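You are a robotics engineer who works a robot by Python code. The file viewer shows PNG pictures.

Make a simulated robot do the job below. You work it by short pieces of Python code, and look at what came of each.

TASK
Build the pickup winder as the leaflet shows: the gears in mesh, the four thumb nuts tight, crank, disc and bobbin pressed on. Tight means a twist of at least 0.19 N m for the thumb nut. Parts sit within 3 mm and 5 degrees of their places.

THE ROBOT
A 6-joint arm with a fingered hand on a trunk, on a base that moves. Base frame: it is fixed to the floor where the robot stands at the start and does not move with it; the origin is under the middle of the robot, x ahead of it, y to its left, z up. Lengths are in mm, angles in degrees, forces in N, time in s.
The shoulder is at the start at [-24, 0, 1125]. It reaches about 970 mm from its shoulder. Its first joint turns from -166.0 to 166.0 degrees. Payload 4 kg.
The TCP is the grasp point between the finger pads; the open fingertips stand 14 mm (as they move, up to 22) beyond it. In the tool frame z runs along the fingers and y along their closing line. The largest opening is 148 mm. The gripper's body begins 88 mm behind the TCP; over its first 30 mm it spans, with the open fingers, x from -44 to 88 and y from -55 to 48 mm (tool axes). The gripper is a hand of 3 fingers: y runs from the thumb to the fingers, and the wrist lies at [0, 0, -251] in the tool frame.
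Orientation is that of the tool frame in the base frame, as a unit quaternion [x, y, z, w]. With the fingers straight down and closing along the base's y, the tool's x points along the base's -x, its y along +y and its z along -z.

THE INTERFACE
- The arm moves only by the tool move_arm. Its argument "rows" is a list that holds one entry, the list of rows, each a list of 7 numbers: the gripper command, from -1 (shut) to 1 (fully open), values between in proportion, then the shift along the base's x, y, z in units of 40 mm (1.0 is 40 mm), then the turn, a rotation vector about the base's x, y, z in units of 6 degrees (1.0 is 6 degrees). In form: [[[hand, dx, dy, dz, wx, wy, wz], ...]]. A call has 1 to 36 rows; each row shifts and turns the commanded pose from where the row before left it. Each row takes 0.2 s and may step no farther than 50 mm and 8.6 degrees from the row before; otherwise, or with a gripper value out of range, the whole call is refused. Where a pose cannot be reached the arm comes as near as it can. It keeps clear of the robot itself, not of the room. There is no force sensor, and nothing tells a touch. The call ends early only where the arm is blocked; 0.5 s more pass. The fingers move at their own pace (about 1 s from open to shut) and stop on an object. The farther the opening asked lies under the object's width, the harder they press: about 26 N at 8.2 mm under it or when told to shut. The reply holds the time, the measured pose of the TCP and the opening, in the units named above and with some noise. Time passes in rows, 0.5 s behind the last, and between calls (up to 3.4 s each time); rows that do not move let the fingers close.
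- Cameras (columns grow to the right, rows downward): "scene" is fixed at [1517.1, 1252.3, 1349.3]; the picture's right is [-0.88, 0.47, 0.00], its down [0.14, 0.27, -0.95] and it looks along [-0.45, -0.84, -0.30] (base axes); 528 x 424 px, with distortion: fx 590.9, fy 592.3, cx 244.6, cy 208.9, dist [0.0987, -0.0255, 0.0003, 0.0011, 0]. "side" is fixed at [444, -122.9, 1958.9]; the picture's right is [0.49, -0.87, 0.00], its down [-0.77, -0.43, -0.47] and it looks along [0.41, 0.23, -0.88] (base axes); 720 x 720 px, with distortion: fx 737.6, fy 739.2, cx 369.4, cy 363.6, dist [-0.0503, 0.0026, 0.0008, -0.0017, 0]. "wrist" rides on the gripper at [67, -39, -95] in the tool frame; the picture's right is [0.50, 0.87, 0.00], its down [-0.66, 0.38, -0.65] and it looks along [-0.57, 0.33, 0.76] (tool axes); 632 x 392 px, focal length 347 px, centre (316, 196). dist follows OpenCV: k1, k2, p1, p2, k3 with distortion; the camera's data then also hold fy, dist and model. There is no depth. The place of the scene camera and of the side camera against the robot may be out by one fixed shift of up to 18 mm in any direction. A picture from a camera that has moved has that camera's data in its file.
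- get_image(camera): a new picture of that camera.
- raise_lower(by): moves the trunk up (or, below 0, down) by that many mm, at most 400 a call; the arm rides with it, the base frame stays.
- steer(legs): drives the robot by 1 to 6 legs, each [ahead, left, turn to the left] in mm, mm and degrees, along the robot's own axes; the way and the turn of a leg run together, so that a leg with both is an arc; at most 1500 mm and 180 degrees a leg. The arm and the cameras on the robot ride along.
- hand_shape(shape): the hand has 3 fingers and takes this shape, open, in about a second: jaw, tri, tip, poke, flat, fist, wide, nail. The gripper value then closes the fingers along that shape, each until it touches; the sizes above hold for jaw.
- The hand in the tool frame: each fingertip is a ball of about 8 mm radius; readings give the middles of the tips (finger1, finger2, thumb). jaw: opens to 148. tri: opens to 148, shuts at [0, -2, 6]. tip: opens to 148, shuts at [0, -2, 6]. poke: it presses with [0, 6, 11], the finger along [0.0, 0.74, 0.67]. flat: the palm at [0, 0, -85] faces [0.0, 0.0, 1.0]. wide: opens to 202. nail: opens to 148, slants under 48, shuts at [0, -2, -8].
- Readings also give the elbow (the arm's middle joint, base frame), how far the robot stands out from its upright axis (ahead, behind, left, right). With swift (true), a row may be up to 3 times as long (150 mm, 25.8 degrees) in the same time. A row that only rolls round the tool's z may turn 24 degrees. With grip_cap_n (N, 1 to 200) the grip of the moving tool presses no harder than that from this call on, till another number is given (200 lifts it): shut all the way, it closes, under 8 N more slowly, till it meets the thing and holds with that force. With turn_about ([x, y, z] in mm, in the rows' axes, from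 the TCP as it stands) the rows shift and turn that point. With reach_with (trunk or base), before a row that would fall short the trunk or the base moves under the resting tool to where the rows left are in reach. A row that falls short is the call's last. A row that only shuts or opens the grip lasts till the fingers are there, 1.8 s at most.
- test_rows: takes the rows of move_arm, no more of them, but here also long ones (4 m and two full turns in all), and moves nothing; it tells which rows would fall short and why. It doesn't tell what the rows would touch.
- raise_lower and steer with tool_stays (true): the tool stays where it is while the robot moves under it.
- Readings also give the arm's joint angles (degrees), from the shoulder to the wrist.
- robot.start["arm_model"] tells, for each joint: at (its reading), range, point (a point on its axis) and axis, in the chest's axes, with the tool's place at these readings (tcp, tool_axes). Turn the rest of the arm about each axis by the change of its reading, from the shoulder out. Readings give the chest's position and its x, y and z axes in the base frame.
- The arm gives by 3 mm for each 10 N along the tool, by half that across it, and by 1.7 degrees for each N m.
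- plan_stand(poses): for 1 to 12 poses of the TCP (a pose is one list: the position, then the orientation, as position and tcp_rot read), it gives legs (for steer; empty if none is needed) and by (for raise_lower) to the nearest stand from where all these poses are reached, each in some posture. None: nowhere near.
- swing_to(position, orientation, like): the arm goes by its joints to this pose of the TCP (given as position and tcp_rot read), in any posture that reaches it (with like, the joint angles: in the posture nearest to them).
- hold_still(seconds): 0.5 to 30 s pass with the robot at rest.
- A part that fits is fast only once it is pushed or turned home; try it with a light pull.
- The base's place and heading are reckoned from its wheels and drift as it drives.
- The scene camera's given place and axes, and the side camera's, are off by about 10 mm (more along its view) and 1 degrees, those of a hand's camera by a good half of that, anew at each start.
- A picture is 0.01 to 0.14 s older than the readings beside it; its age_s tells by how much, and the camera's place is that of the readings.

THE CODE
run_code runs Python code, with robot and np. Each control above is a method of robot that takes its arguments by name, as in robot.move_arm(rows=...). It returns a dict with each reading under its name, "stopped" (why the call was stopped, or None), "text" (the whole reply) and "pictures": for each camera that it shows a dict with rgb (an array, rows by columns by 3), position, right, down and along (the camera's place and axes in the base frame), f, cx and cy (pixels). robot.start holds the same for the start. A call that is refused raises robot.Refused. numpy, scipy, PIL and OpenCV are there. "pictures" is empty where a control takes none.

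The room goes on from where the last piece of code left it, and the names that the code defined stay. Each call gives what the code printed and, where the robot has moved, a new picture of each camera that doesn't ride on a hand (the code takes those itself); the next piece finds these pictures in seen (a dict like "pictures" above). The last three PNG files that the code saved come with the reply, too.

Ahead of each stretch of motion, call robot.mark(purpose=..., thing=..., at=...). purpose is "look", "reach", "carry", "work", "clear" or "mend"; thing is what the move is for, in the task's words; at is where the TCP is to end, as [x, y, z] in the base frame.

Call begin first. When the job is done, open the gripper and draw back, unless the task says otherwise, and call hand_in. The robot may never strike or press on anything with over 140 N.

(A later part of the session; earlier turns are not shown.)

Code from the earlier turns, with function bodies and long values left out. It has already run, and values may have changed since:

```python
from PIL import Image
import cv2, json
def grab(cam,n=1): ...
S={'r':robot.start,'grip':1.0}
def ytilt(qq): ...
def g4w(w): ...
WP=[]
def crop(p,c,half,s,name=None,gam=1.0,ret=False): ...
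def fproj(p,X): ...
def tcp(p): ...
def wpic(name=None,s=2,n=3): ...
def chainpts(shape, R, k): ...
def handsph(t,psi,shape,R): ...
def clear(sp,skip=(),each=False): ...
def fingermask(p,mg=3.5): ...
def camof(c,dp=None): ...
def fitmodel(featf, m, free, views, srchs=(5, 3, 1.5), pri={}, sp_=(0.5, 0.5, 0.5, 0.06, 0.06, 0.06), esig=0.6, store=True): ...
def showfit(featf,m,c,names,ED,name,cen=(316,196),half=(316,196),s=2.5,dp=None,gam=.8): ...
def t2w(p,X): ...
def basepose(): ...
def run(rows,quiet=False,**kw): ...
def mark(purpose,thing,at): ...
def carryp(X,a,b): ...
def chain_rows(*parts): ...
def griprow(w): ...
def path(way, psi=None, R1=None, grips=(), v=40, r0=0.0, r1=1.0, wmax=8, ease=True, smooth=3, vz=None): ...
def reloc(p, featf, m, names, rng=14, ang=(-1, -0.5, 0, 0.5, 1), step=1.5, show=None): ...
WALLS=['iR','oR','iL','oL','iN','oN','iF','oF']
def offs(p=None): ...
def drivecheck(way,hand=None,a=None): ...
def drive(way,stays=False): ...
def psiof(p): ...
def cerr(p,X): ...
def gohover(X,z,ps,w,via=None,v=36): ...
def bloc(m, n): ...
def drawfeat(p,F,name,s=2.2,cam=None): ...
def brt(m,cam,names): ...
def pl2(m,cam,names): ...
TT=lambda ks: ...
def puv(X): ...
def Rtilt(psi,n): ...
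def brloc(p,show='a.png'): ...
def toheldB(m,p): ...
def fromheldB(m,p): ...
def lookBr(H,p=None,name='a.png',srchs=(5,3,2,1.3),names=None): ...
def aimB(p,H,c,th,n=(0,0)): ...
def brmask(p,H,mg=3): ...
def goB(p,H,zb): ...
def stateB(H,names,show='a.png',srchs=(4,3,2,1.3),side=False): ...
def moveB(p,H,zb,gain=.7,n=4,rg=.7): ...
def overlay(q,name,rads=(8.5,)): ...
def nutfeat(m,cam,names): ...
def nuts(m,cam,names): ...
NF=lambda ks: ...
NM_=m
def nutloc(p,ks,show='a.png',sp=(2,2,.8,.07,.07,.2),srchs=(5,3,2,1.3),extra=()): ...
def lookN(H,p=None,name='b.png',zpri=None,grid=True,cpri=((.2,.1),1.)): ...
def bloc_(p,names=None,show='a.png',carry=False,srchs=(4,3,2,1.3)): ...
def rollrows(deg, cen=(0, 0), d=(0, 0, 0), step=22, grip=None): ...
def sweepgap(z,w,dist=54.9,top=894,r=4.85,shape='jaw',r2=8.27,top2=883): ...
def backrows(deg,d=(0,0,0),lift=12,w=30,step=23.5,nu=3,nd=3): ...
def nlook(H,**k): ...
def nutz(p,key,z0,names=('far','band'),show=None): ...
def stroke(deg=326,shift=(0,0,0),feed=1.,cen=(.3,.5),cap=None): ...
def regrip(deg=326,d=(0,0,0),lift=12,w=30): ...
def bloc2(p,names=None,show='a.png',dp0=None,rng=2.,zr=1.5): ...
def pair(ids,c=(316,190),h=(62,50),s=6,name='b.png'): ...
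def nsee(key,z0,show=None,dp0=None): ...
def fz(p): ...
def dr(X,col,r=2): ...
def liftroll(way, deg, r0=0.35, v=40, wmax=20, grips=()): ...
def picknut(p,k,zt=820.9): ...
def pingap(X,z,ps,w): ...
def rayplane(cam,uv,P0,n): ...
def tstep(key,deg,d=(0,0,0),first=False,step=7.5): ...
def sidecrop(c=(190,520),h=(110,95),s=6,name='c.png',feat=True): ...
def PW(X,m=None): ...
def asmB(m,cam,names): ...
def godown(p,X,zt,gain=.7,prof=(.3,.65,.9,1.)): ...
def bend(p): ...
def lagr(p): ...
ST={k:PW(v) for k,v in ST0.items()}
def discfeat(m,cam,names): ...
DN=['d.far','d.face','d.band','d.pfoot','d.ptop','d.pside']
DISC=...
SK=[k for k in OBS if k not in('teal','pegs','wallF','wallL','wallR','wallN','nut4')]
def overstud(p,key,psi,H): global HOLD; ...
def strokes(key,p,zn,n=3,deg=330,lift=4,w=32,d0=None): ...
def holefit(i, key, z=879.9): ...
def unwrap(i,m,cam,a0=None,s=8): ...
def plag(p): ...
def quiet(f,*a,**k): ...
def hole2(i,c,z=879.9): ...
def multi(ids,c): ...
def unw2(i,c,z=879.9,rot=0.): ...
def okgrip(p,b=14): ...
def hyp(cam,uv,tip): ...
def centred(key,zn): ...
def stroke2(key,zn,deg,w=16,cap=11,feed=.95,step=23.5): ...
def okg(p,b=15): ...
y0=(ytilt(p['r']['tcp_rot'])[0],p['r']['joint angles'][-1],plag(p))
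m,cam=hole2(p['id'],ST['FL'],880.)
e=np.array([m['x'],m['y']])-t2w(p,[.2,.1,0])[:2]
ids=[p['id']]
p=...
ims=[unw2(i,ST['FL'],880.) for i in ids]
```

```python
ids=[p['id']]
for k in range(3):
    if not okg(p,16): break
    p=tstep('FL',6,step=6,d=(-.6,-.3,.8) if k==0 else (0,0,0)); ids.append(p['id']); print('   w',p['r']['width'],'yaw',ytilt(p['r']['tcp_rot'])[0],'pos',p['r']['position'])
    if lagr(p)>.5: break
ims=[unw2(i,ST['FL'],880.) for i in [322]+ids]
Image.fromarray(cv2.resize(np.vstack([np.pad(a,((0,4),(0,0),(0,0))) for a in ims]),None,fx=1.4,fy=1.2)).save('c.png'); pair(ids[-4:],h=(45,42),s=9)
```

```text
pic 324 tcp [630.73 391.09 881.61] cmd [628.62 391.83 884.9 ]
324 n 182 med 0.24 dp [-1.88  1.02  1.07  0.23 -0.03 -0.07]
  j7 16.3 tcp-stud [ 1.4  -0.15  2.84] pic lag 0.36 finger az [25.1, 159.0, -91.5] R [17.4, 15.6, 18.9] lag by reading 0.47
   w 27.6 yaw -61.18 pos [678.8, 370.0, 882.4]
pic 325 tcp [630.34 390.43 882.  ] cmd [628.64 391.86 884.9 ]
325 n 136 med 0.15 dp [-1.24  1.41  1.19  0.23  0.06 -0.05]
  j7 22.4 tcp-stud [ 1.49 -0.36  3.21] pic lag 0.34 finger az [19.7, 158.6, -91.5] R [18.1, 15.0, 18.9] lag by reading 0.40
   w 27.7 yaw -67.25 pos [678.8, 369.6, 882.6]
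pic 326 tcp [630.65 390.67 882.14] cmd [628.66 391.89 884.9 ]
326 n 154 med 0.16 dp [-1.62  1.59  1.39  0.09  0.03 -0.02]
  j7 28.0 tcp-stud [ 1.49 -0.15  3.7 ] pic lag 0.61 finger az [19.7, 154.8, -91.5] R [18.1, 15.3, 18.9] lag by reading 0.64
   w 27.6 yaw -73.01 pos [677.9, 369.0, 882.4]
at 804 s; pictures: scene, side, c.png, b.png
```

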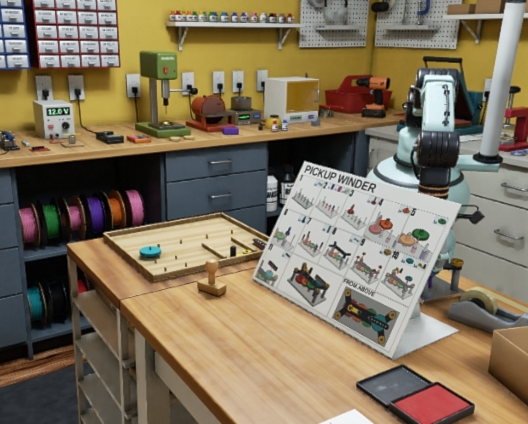

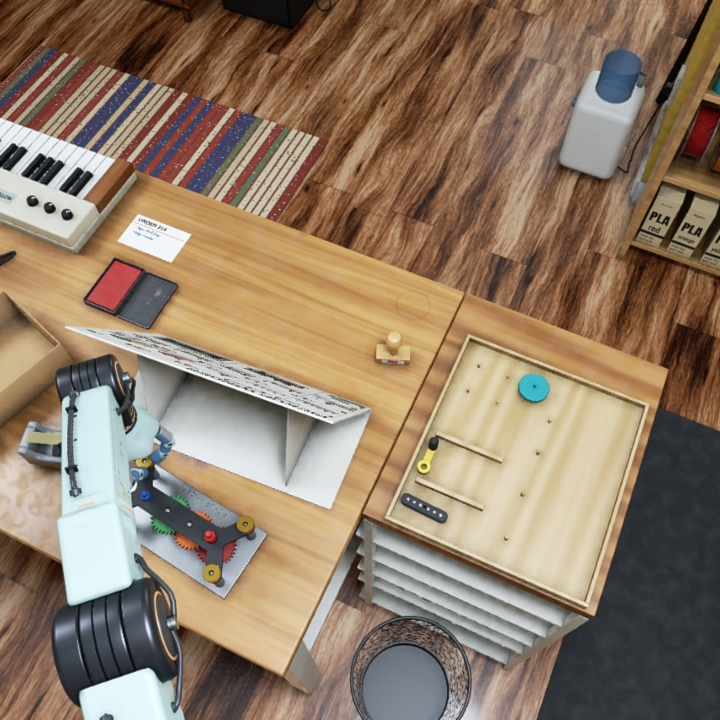

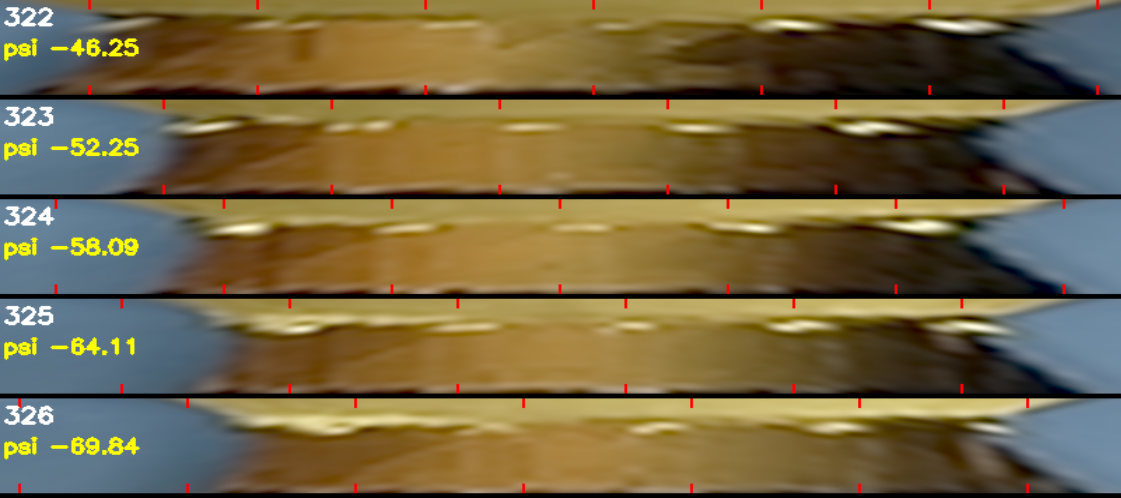

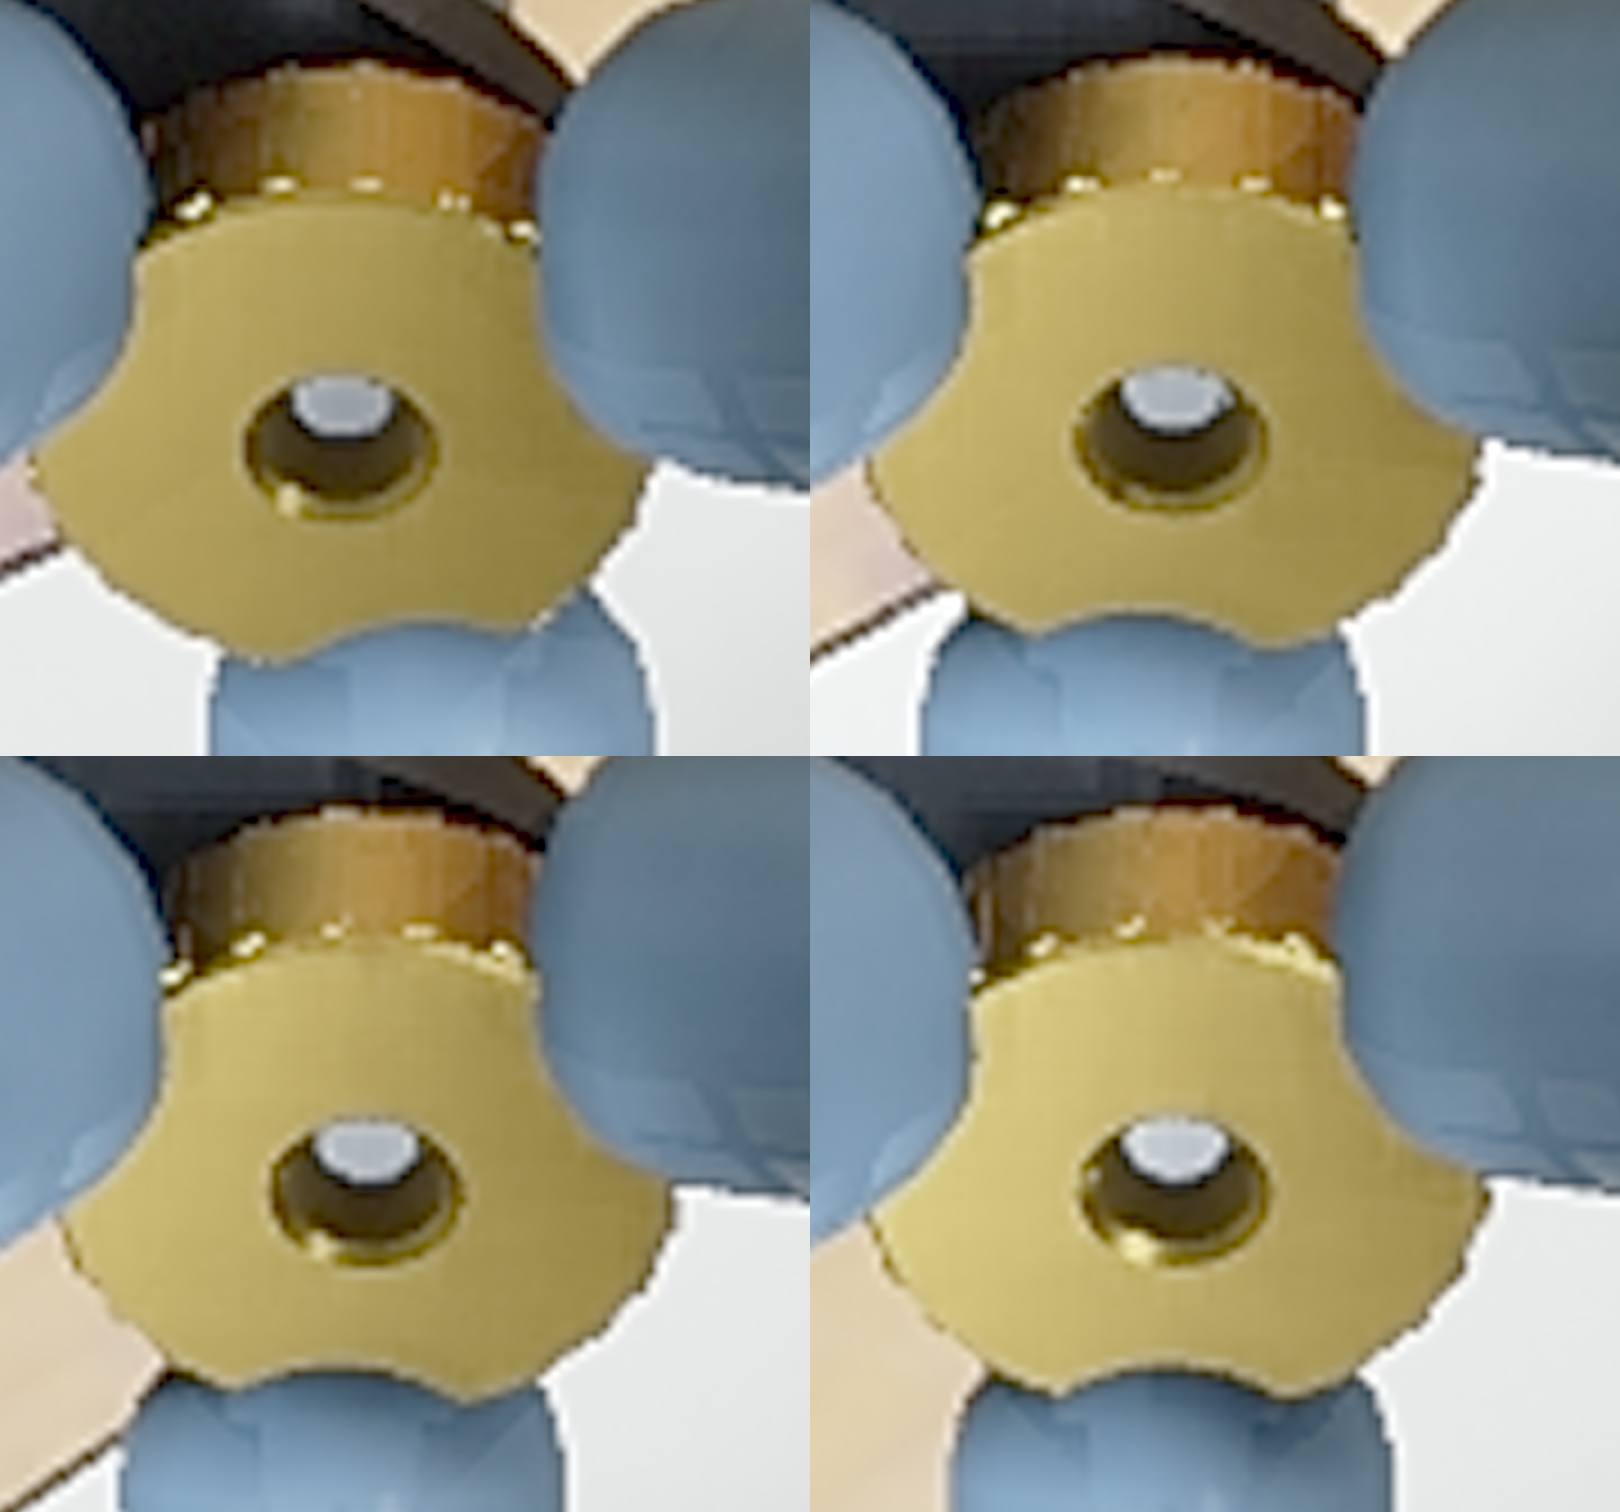

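```python
y0=(ytilt(p['r']['tcp_rot'])[0],p['r']['joint angles'][-1],plag(p)); mark('clear','thumb nut',ST['FL']+[0,0,6])
run(griprow(37)); p,zn=nsee('FL',880.); fz(p); print('before',y0,'after',(ytilt(p['r']['tcp_rot'])[0],p['r']['joint angles'][-1],plag(p)))
ims=[unw2(i,ST['FL'],880.) for i in (325,326,p['id'])]
Image.fromarray(cv2.resize(np.vstack([np.pad(a,((0,4),(0,0),(0,0))) for a in ims]),None,fx=1.4,fy=1.2)).save('b.png')
```

```text
t 806.0 pos [677.1, 369.5, 883.1] yaw/tilt [-73.49  -0.02   0.16] w 33.4 j [3.9, 62.1, 0.0, 40.9, 0.6, 69.5, 28.4] base [199.9, -110.2, 49.1]  
pic 327 tcp [629.52 390.58 883.17] cmd [628.66 391.89 884.9 ]
327 n 144 med 0.18 dp [-1.58  1.19  1.35  0.21  0.06 -0.13]
fit {'x': 627.17, 'y': 392.12, 'z': 881.3} n 28 med 0.25
nut top 881.30 tcp-stud [ 0.26 -0.56  2.93] offs [-1.04 -0.02 -0.67] psi lag 0.07 cmd psi -70.45 [[21.1, 8.0, 5.9], [-16.7, 8.5, 4.1], [-0.4, -21.9, 4.3]]
finger az [20.8, 153.0, -91.0] R [22.6, 18.7, 21.9] lag by reading 0.16
before (np.float64(-73.01), 28.0, np.float64(0.6071806644571893)) after (np.float64(-73.49), 28.4, np.float64(0.070683523639957))
at 806 s; pictures: scene, side, a.png, b.png
```

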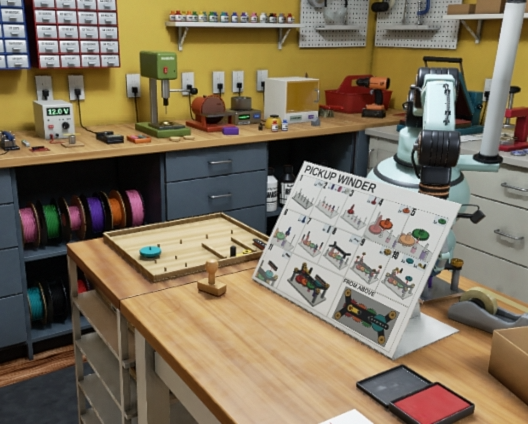

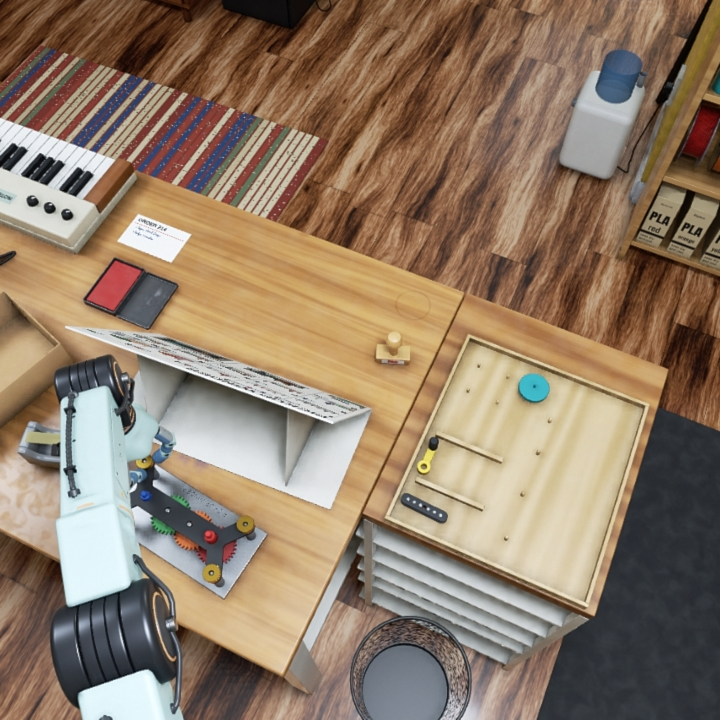

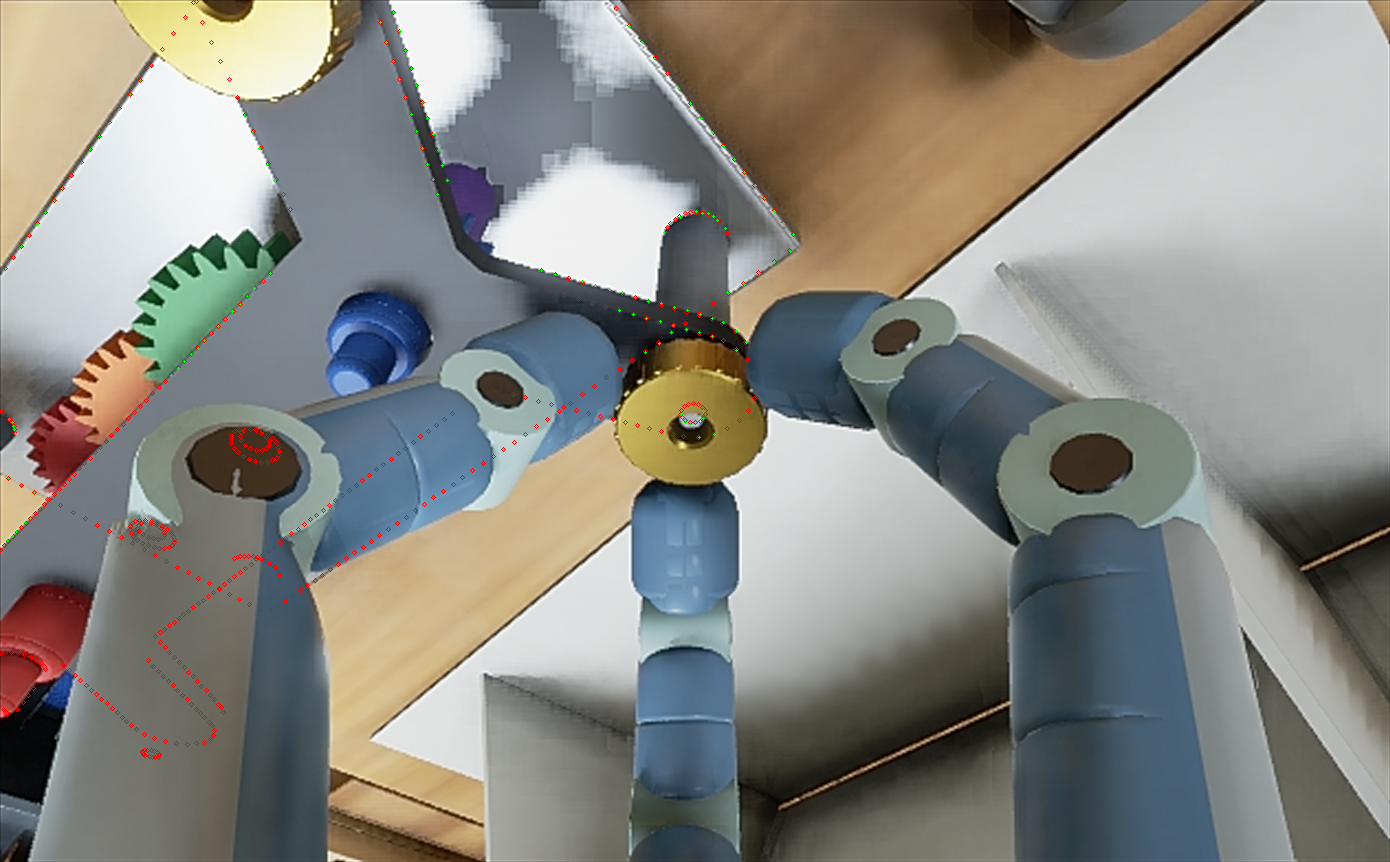

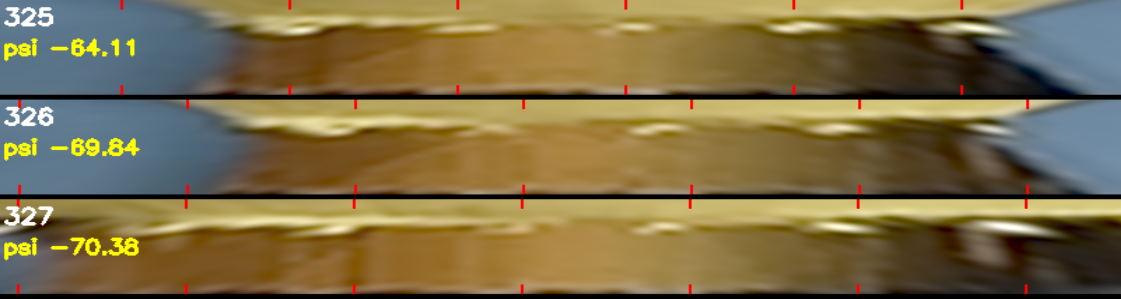

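```python
print(DISC,DN)
q=grab('scene',12); im=Image.fromarray(q['rgb'][225:355,250:440]).resize((190*8,130*8),Image.LANCZOS); im.save('a.png')
def views(ids,X,half=(60,45),s=4,cols=3,name='b.png',gam=.7):
    ims=[]
    for i in ids:
        cam=camof(i); u=fproj(cam,np.array(X,float)); d=np.linalg.norm(np.array(X)-cam['position']); k=150/d
        im=crop(WP[i],u,(half[0]*k,half[1]*k),s/k,gam=gam,ret=True)[0]; im=cv2.resize(im,(int(2*half[0]*s),int(2*half[1]*s))); cv2.putText(im,'%d d%.0f az%.0f'%(i,d,np.degrees(np.arctan2(*(cam['position']-X)[1::-1]))),(4,20),0,.6,(255,0,0),2); ims.append(im)
    while len(ims)%cols: ims.append(np.zeros_like(ims[0]))
    Image.fromarray(np.vstack([np.hstack(ims[k:k+cols]) for k in range(0,len(ims),cols)])).save(name)
def seenin(X,dmax=260,mg=30):
    out=[]
    for i in range(len(WP)):
        try: cam=camof(i)
        except Exception: continue
        v=np.array(X)-cam['position']
        if v@cam['along']<40 or np.linalg.norm(v)>dmax: continue
        u=fproj(cam,np.array(X,float))
        if mg<u[0]<632-mg and mg<u[1]<392-mg and not fingermask(WP[i])[int(u[1]),int(u[0])]: out.append((i,round(float(np.linalg.norm(v)))))
    return out
cr=seenin([878,13,820]); bo=seenin([796,-22,818]); print(cr); print(bo)
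```

```text
{'x': np.float64(1080.4236297530945), 'y': np.float64(-88.06596459353985), 'z': np.float64(822.8363079812301), 'r': np.float64(26.872893974663405), 'ch': np.float64(0.14199798552251286), 'hb': np.float64(7.139898314339127), 'rp': np.float64(2.4241320570537956), 'hp': np.float64(9.261124256452149)} ['d.far', 'd.face', 'd.band', 'd.pfoot', 'd.ptop', 'd.pside']
[(60, 232), (61, 232), (74, 238), (77, 249), (104, 189), (105, 176), (113, 240), (114, 174), (115, 151), (116, 150), (117, 175), (137, 234), (147, 252), (158, 228)]
[(104, 164), (105, 149), (106, 181), (113, 219), (188, 185)]
at 806 s; pictures: a.png
```

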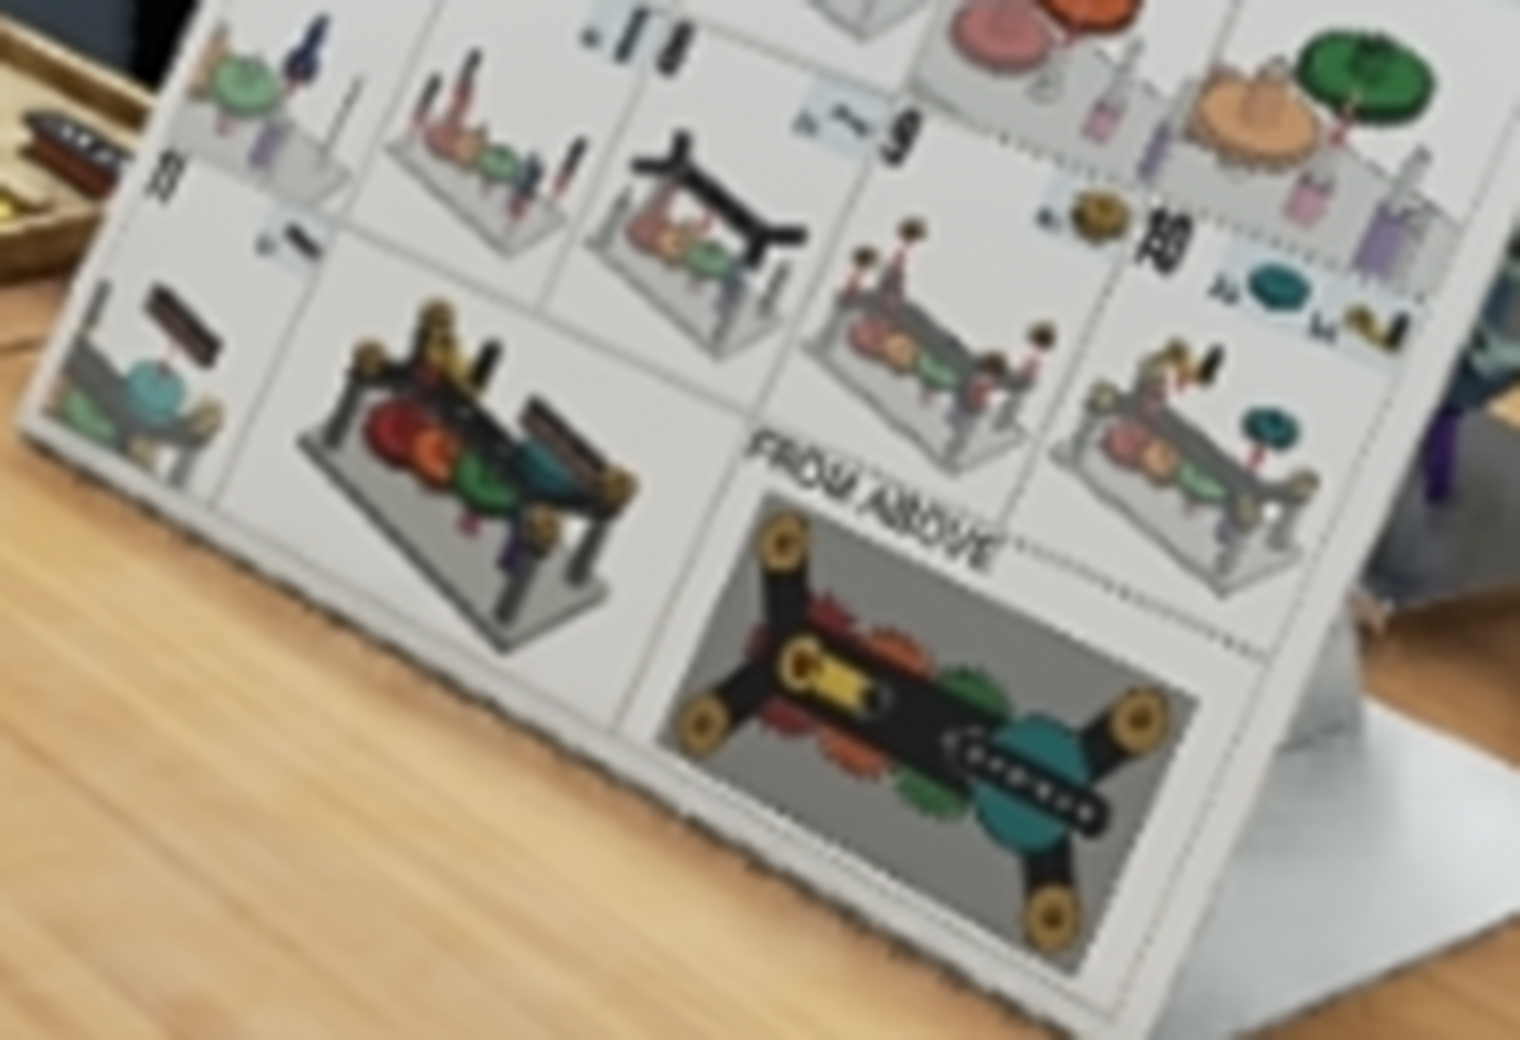

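```python
views([60,104,105,113,114,115,116,117,158],[876,13,820],half=(85,65),s=3,name='a.png')
views([104,105,106,113,188,173,184,186,187],[796,-22,815],half=(115,85),s=2.2,name='b.png',gam=.55)
views([127,128,158,222,223,224,255,256,287],[1080.4,-88,818],half=(85,65),s=3,name='c.png',gam=.6)
```

```text
at 806 s; pictures: a.png, b.png, c.png
```

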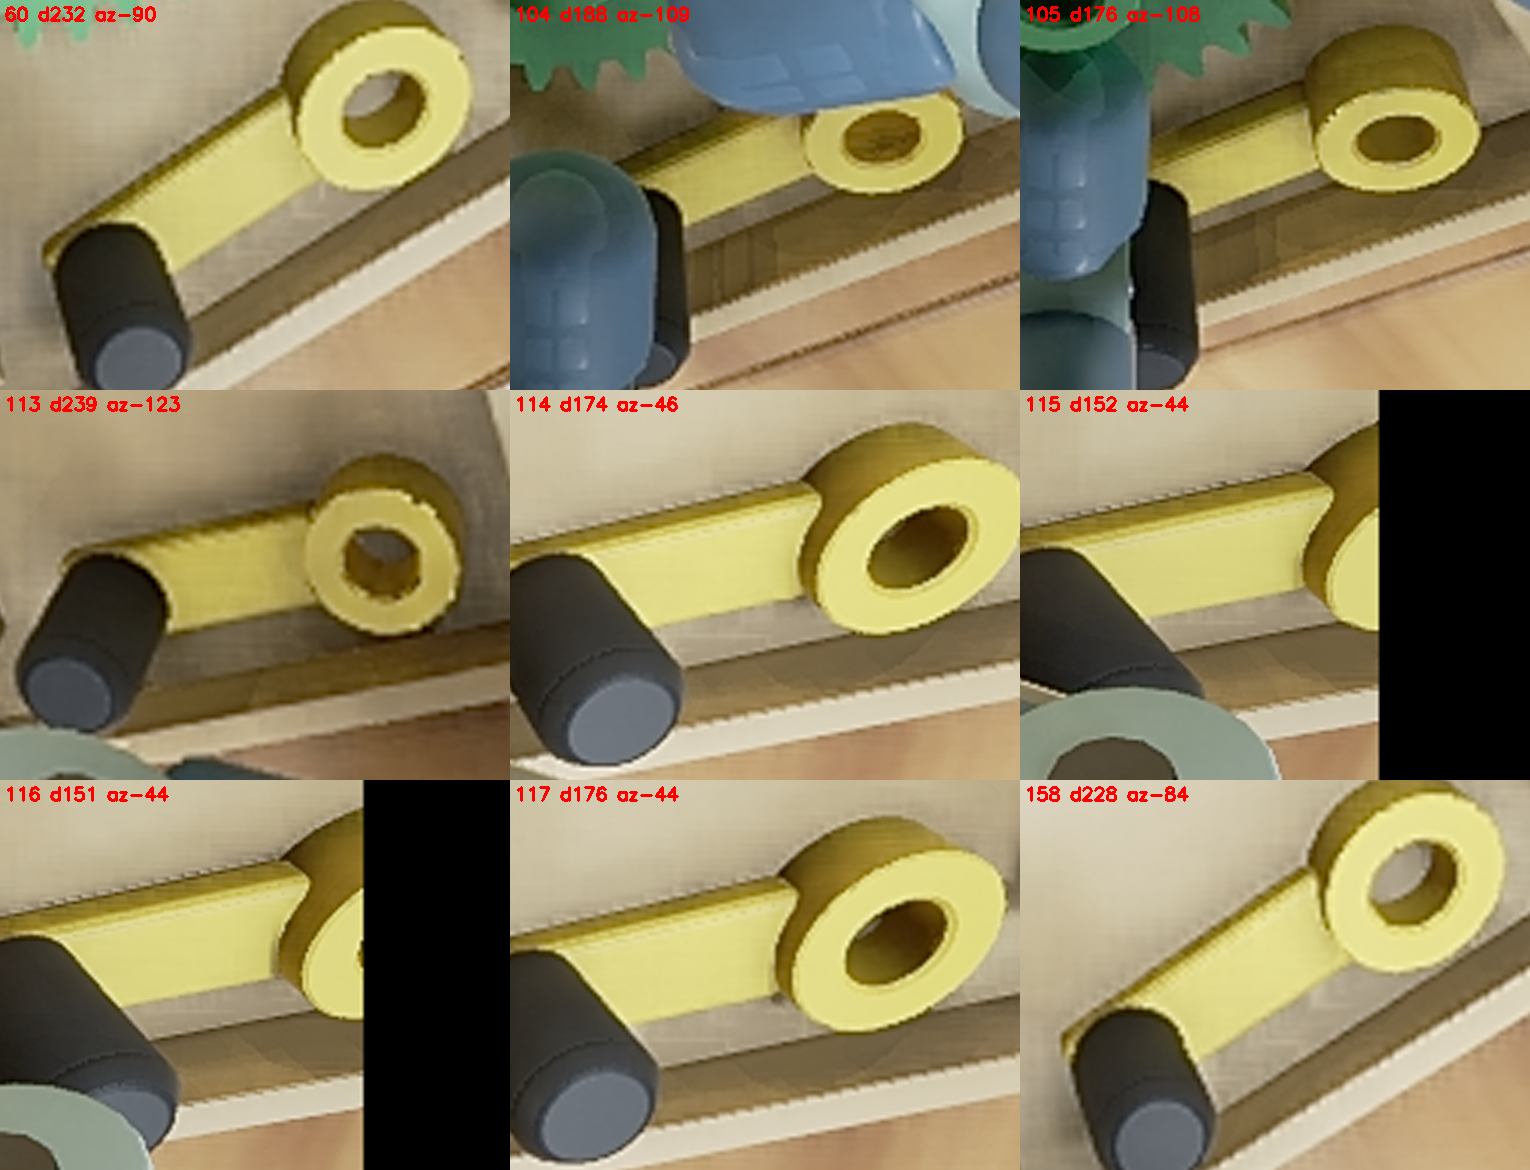

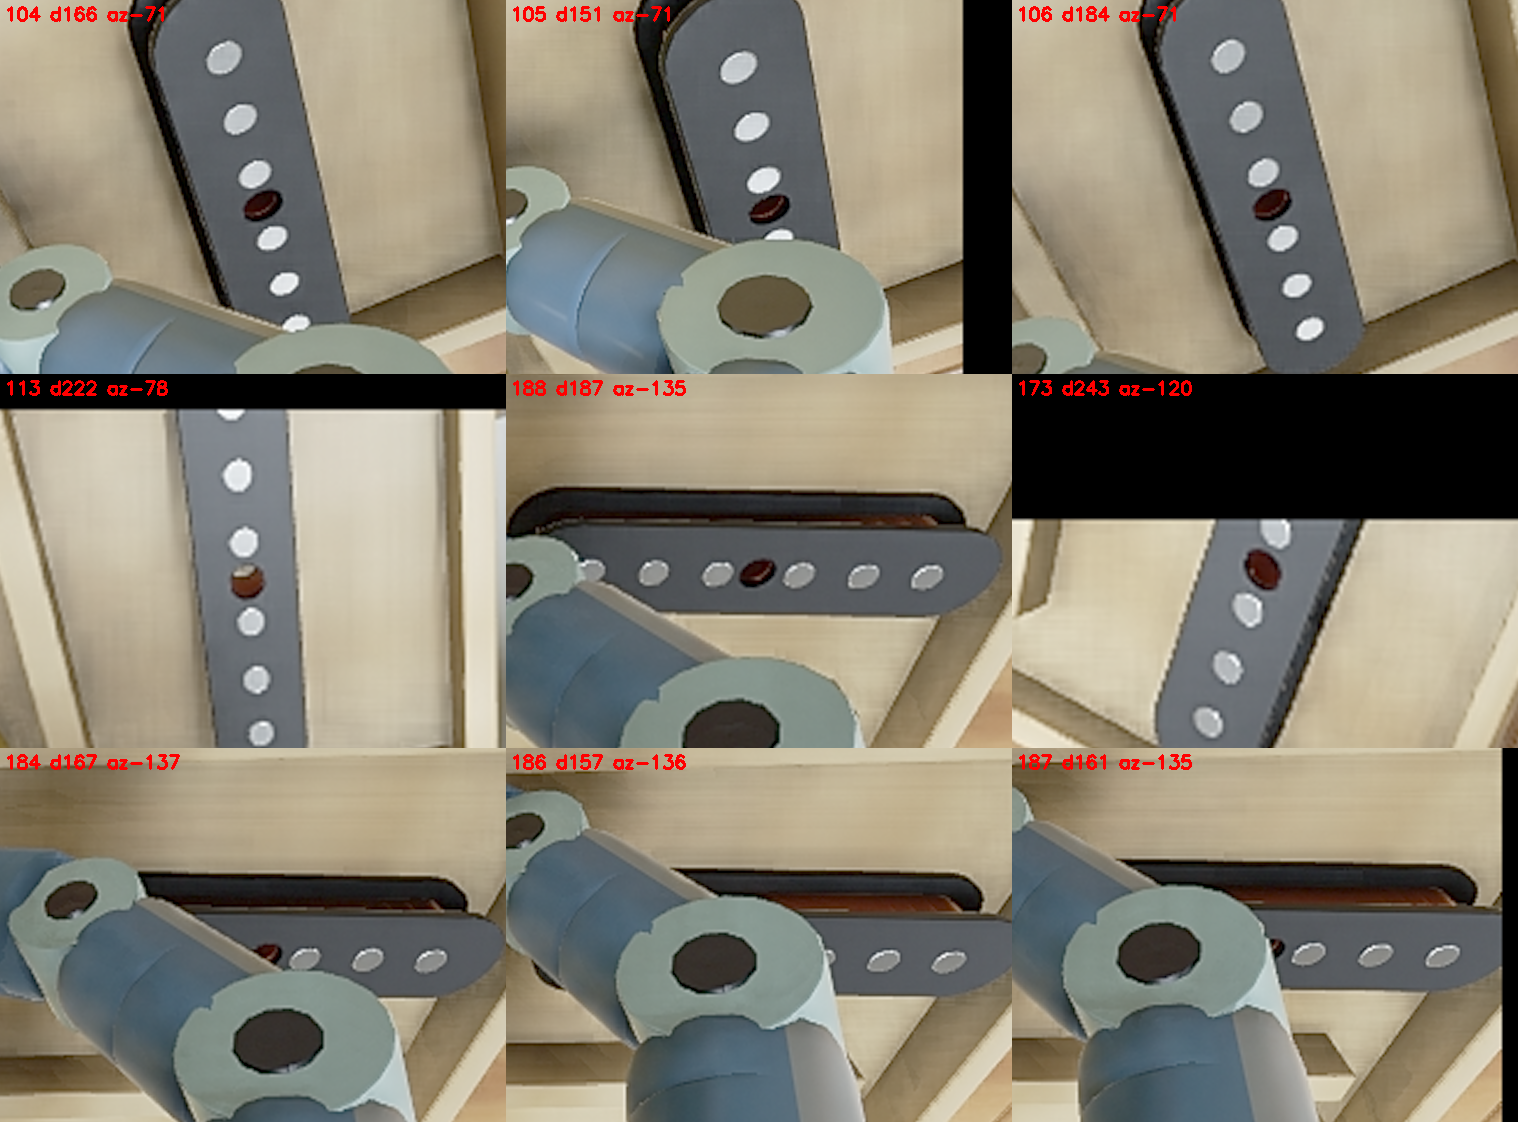

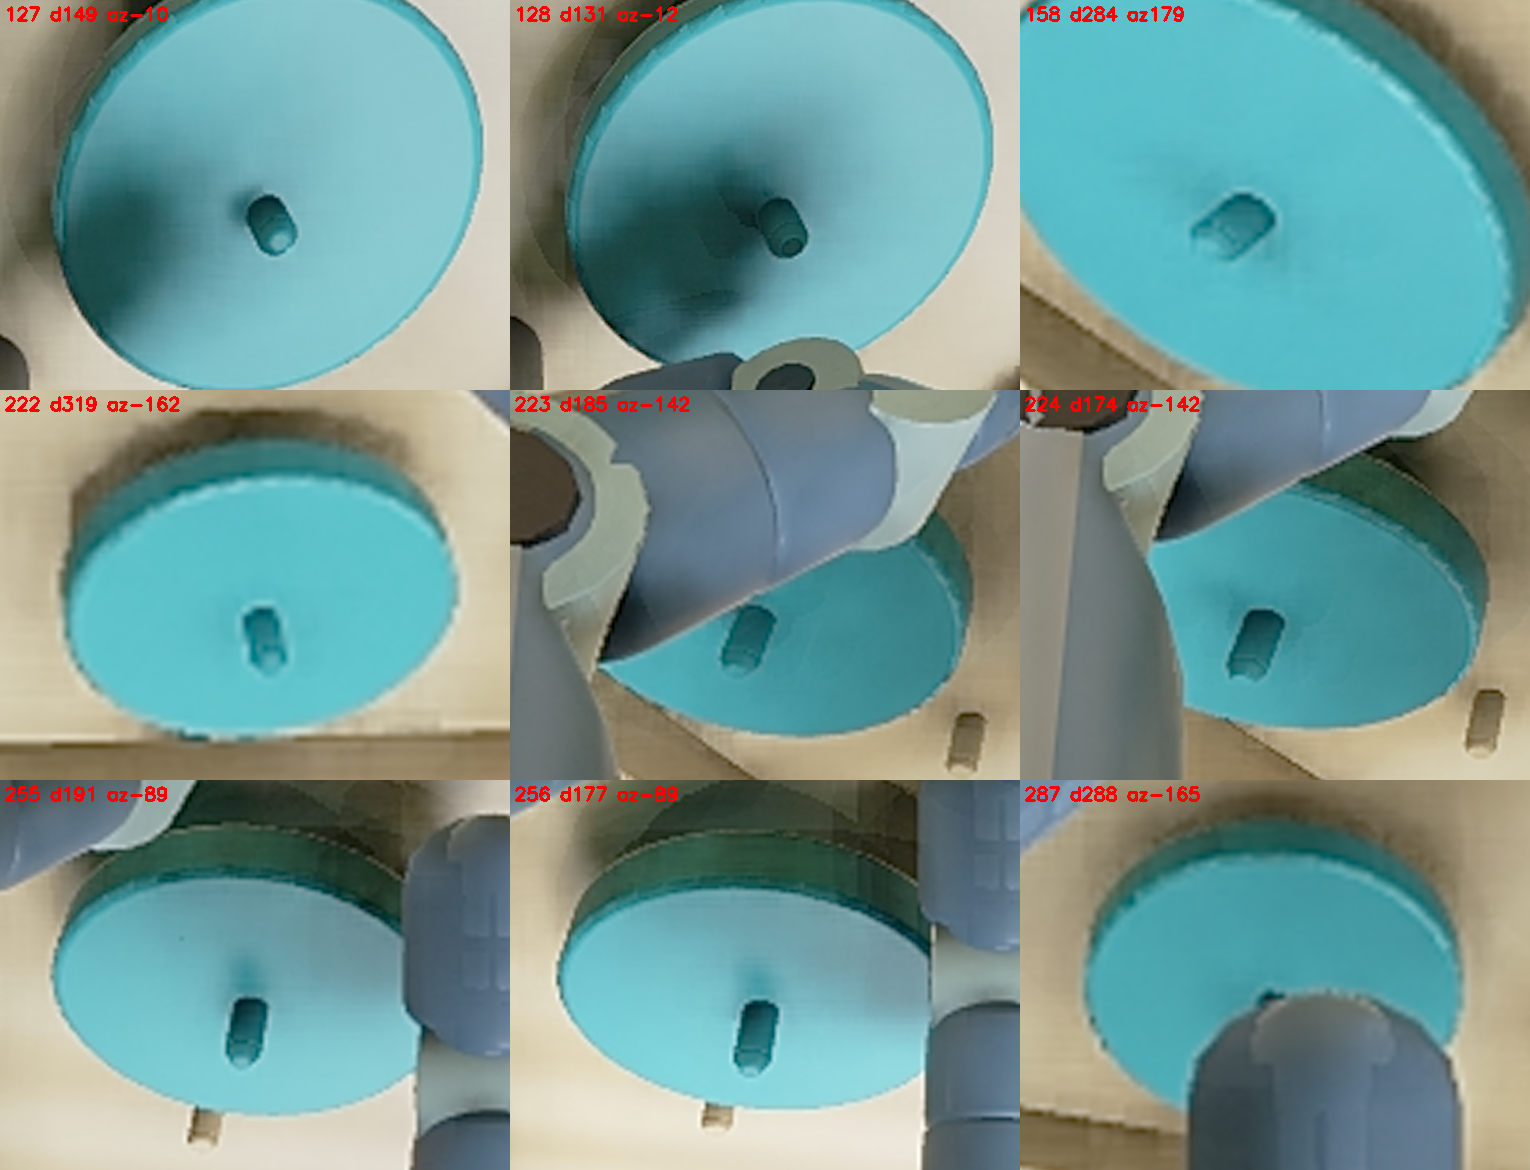

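```python
SK=list(set(SK+['nut4'])); XD=np.array([DISC['x'],DISC['y'],DISC['z']])
for ps in range(-130,-9,10): print(ps,{k:float(v) for k,v in clear(handsph([XD[0],XD[1],825.2],ps,'jaw',40),skip=SK+['teal'],each=True).items()})
b=basepose(); print(b)
for way in ([(340,-505,57),(640,-588,56)],[(335,-520,60),(640,-588,56)]):
    end=[1010,-120,931]; hand=carryp(end,np.array(way[-1],float),b); print('carry',hand.round(),np.hypot(*(XD[:2]-way[-1][:2]))); drivecheck(way,hand=hand)
print(chainpts('jaw',24,0).round(1))
```

```text
-130 {'wallF': -2.5, 'pegs': 12.7, 'wallL': 95.0, 'wallR': 128.0}
-120 {'wallF': -0.1, 'pegs': 14.6, 'wallL': 102.3, 'wallR': 126.3}
-110 {'wallF': 3.0, 'pegs': 19.1, 'wallL': 99.0, 'wallR': 126.3}
-100 {'wallF': 7.5, 'pegs': 17.4, 'wallL': 92.0, 'wallR': 128.0}
-90 {'pegs': 10.1, 'wallF': 13.2, 'wallL': 86.1, 'wallR': 131.4}
-80 {'pegs': 3.0, 'wallF': 13.3, 'wallL': 81.6, 'wallR': 136.4}
-70 {'pegs': -2.7, 'wallF': 7.5, 'wallL': 78.4, 'wallR': 142.9}
-60 {'pegs': -4.0, 'wallF': 3.0, 'wallL': 76.9, 'wallR': 150.2}
-50 {'wallF': -0.1, 'pegs': 0.0, 'wallL': 76.9, 'wallR': 150.2}
-40 {'wallF': -2.5, 'pegs': 6.7, 'wallL': 78.4, 'wallR': 142.3}
-30 {'wallF': -3.7, 'pegs': 9.9, 'wallL': 81.5, 'wallR': 135.7}
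-20 {'wallF': -3.7, 'pegs': 12.3, 'wallL': 86.1, 'wallR': 130.6}
-10 {'wallF': -2.5, 'pegs': 10.8, 'wallL': 92.0, 'wallR': 127.1}
[ 180.06 -115.22   52.3 ]
carry [579. 328. 931.] 666.2634714605616
legs [[-225.0, -356.0, 5.0], [96.0, -296.0, -1.0]] box gaps bin/cart/table [[-59, 84, 82], [-8, 40, 189]] round cart 295 | hand-leaflet 110 hand ends [1010. -120.  931.] min y -588
carry [579. 328. 931.] 666.2634714605616
legs [[-250.0, -354.0, 8.0], [104.0, -295.0, -4.0]] box gaps bin/cart/table [[-57, 87, 85], [-8, 40, 192]] round cart 295 | hand-leaflet 132 hand ends [1010. -120.  931.] min y -588
[[ 27.1   3.9  10. ]
 [ 30.8  -0.1  10. ]
 [ 34.8  -4.6  10. ]
 [ 39.9 -10.9  10. ]
 [ 43.1 -18.7  10. ]
 [ 46.2 -26.6  10. ]
 [ 49.4 -34.4  10. ]
 [ 52.5 -42.2  12.5]
 [ 48.4 -55.   11.5]
 [ 44.4 -67.8  11.5]
 [ 40.3 -80.6  11.5]
 [ 36.2 -93.4  11.5]]
at 806 s; pictures: none, as the robot has not moved
```

```python
way=[(335,-520,60),(640,-588,56)]; end=[1005,-112,931]; b=basepose(); hand=carryp(end,np.array(way[-1],float),b); print(hand)
mark('clear','thumb nut',hand); c=S['cp'].copy()
run(chain_rows(lambda:griprow(46),lambda:path([c+[0,0,22],c+[-6,-8,46],hand],psi=-92-(56-b[2]),r0=.3,grips=[(.35,64)],v=34)),grip_cap_n=14)
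print(S['r']['fingertips'])
mark('reach','disc',[XD[0],XD[1],825]); drive(way); p=wpic(); reloc(p,nuts,NM_,WALLS,rng=24,step=2,show='a.png')
```

```text
[574.99 336.25 931.  ]
t 808.3 pos [618.0, 318.7, 924.7] yaw/tilt [-98.67   0.05  -0.41] w 63.1 j [3.4, 42.6, 0.0, 73.3, 0.4, 56.1, 54.2] base [199.9, -110.2, 49.1]  
[[34.7, 20.4, 6.0], [-34.1, 19.4, 6.5], [0.4, -39.4, 6.1]]
legs [[-250.0, -354.0, 8.0], [104.0, -295.0, -4.0]] box gaps bin/cart/table [[-57, 87, 85], [-8, 40, 192]] round cart 295 | hand-leaflet 134 hand ends [1005. -112.  931.] min y -588
t 814.9 pos [1010.1, -145.7, 926.1] yaw/tilt [-95.43   0.15  -0.33] w 63.1 j [3.4, 42.7, 0.0, 73.1, 0.4, 56.3, 54.1] base [616.4, -594.2, 51.8]  
base [ 622.95 -575.2    55.  ] cp [ 990.98 -105.4   926.1 ] psi cmd [-92.23  -0.     0.  ]
pic 328 tcp [ 991.02 -105.89  926.26] cmd [ 990.98 -105.4   926.1 ]
328 n 141 med 0.19 dp [-0.7   0.1  -0.21  0.01  0.02  0.33]
328 n 141 med 0.18 dp [-0.02 -0.   -0.2   0.02  0.02  0.  ]
st [-30.08  29.25   3.53] base [ 623.25 -575.13   55.33] tcp [ 988.59 -103.7   926.02] cmd [ 988.59 -103.23  926.1 ]
at 815 s; pictures: scene, side, a.png
```

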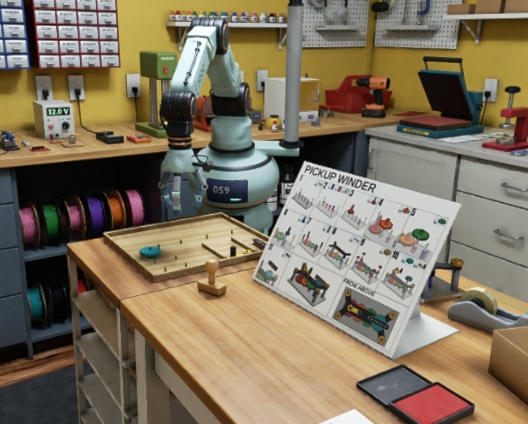

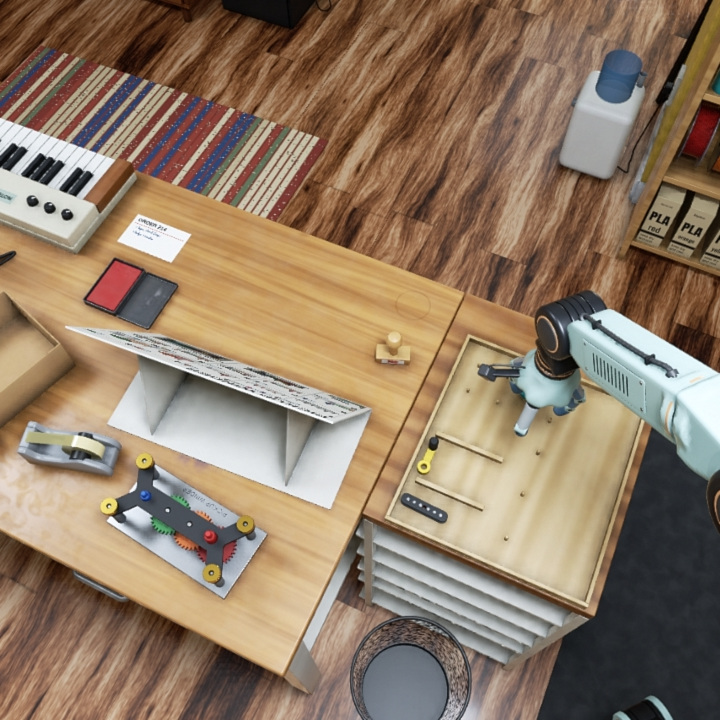

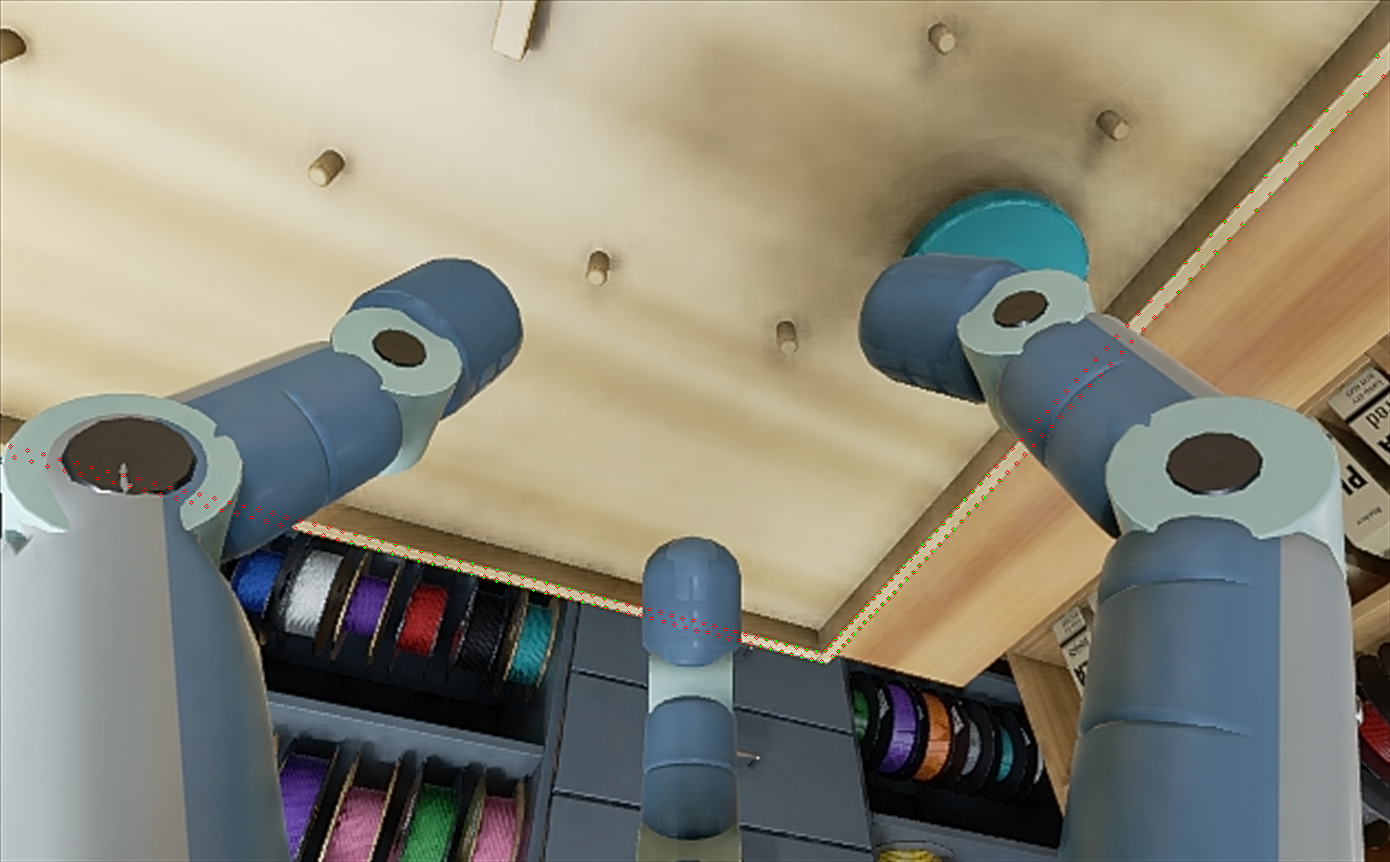

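```python
def dfe(m,cam,names):
    F=discfeat(m,cam,[n for n in names if n.startswith('d.')]); F.update(nuts(NM_,cam,[n for n in names if not n.startswith('d.')])); return F
def dloc(p,show='a.png',sp=(3,3,1.5,.1,.1,.25),srchs=(6,4,2,1.3)):
    nm=DN+WALLS; _,ED,_=fitmodel(dfe,DISC,[],{p['id']:nm},srchs=srchs,sp_=sp); showfit(dfe,DISC,p['id'],nm,ED[p['id']],show,s=2.2); print('tcp',tcp(p)[0],'off',offs(p),'psi',round(psiof(p),2)); cerr(p,XD)
gohover(XD,850,-92,64,v=34); p=wpic(); dloc(p)
```

```text
t 816.4 pos [1103.3, -138.0, 849.5] yaw/tilt [-95.43   0.07  -0.25] w 63.1 j [8.7, 62.7, 0.0, 45.7, 1.2, 63.9, 48.5] base [616.6, -594.3, 51.8]  
pic 329 tcp [1080.62  -89.62  849.47] cmd [1080.34  -87.66  850.  ]
329 n 173 med 0.36 dp [ 1.03 -0.13 -0.89 -0.07  0.1  -0.03]
tcp [1081.45  -89.84  848.62] off [ 1.11 -2.18 -1.38] psi -91.91
centre error [-1.11  2.18]
at 816 s; pictures: scene, side, a.png
```

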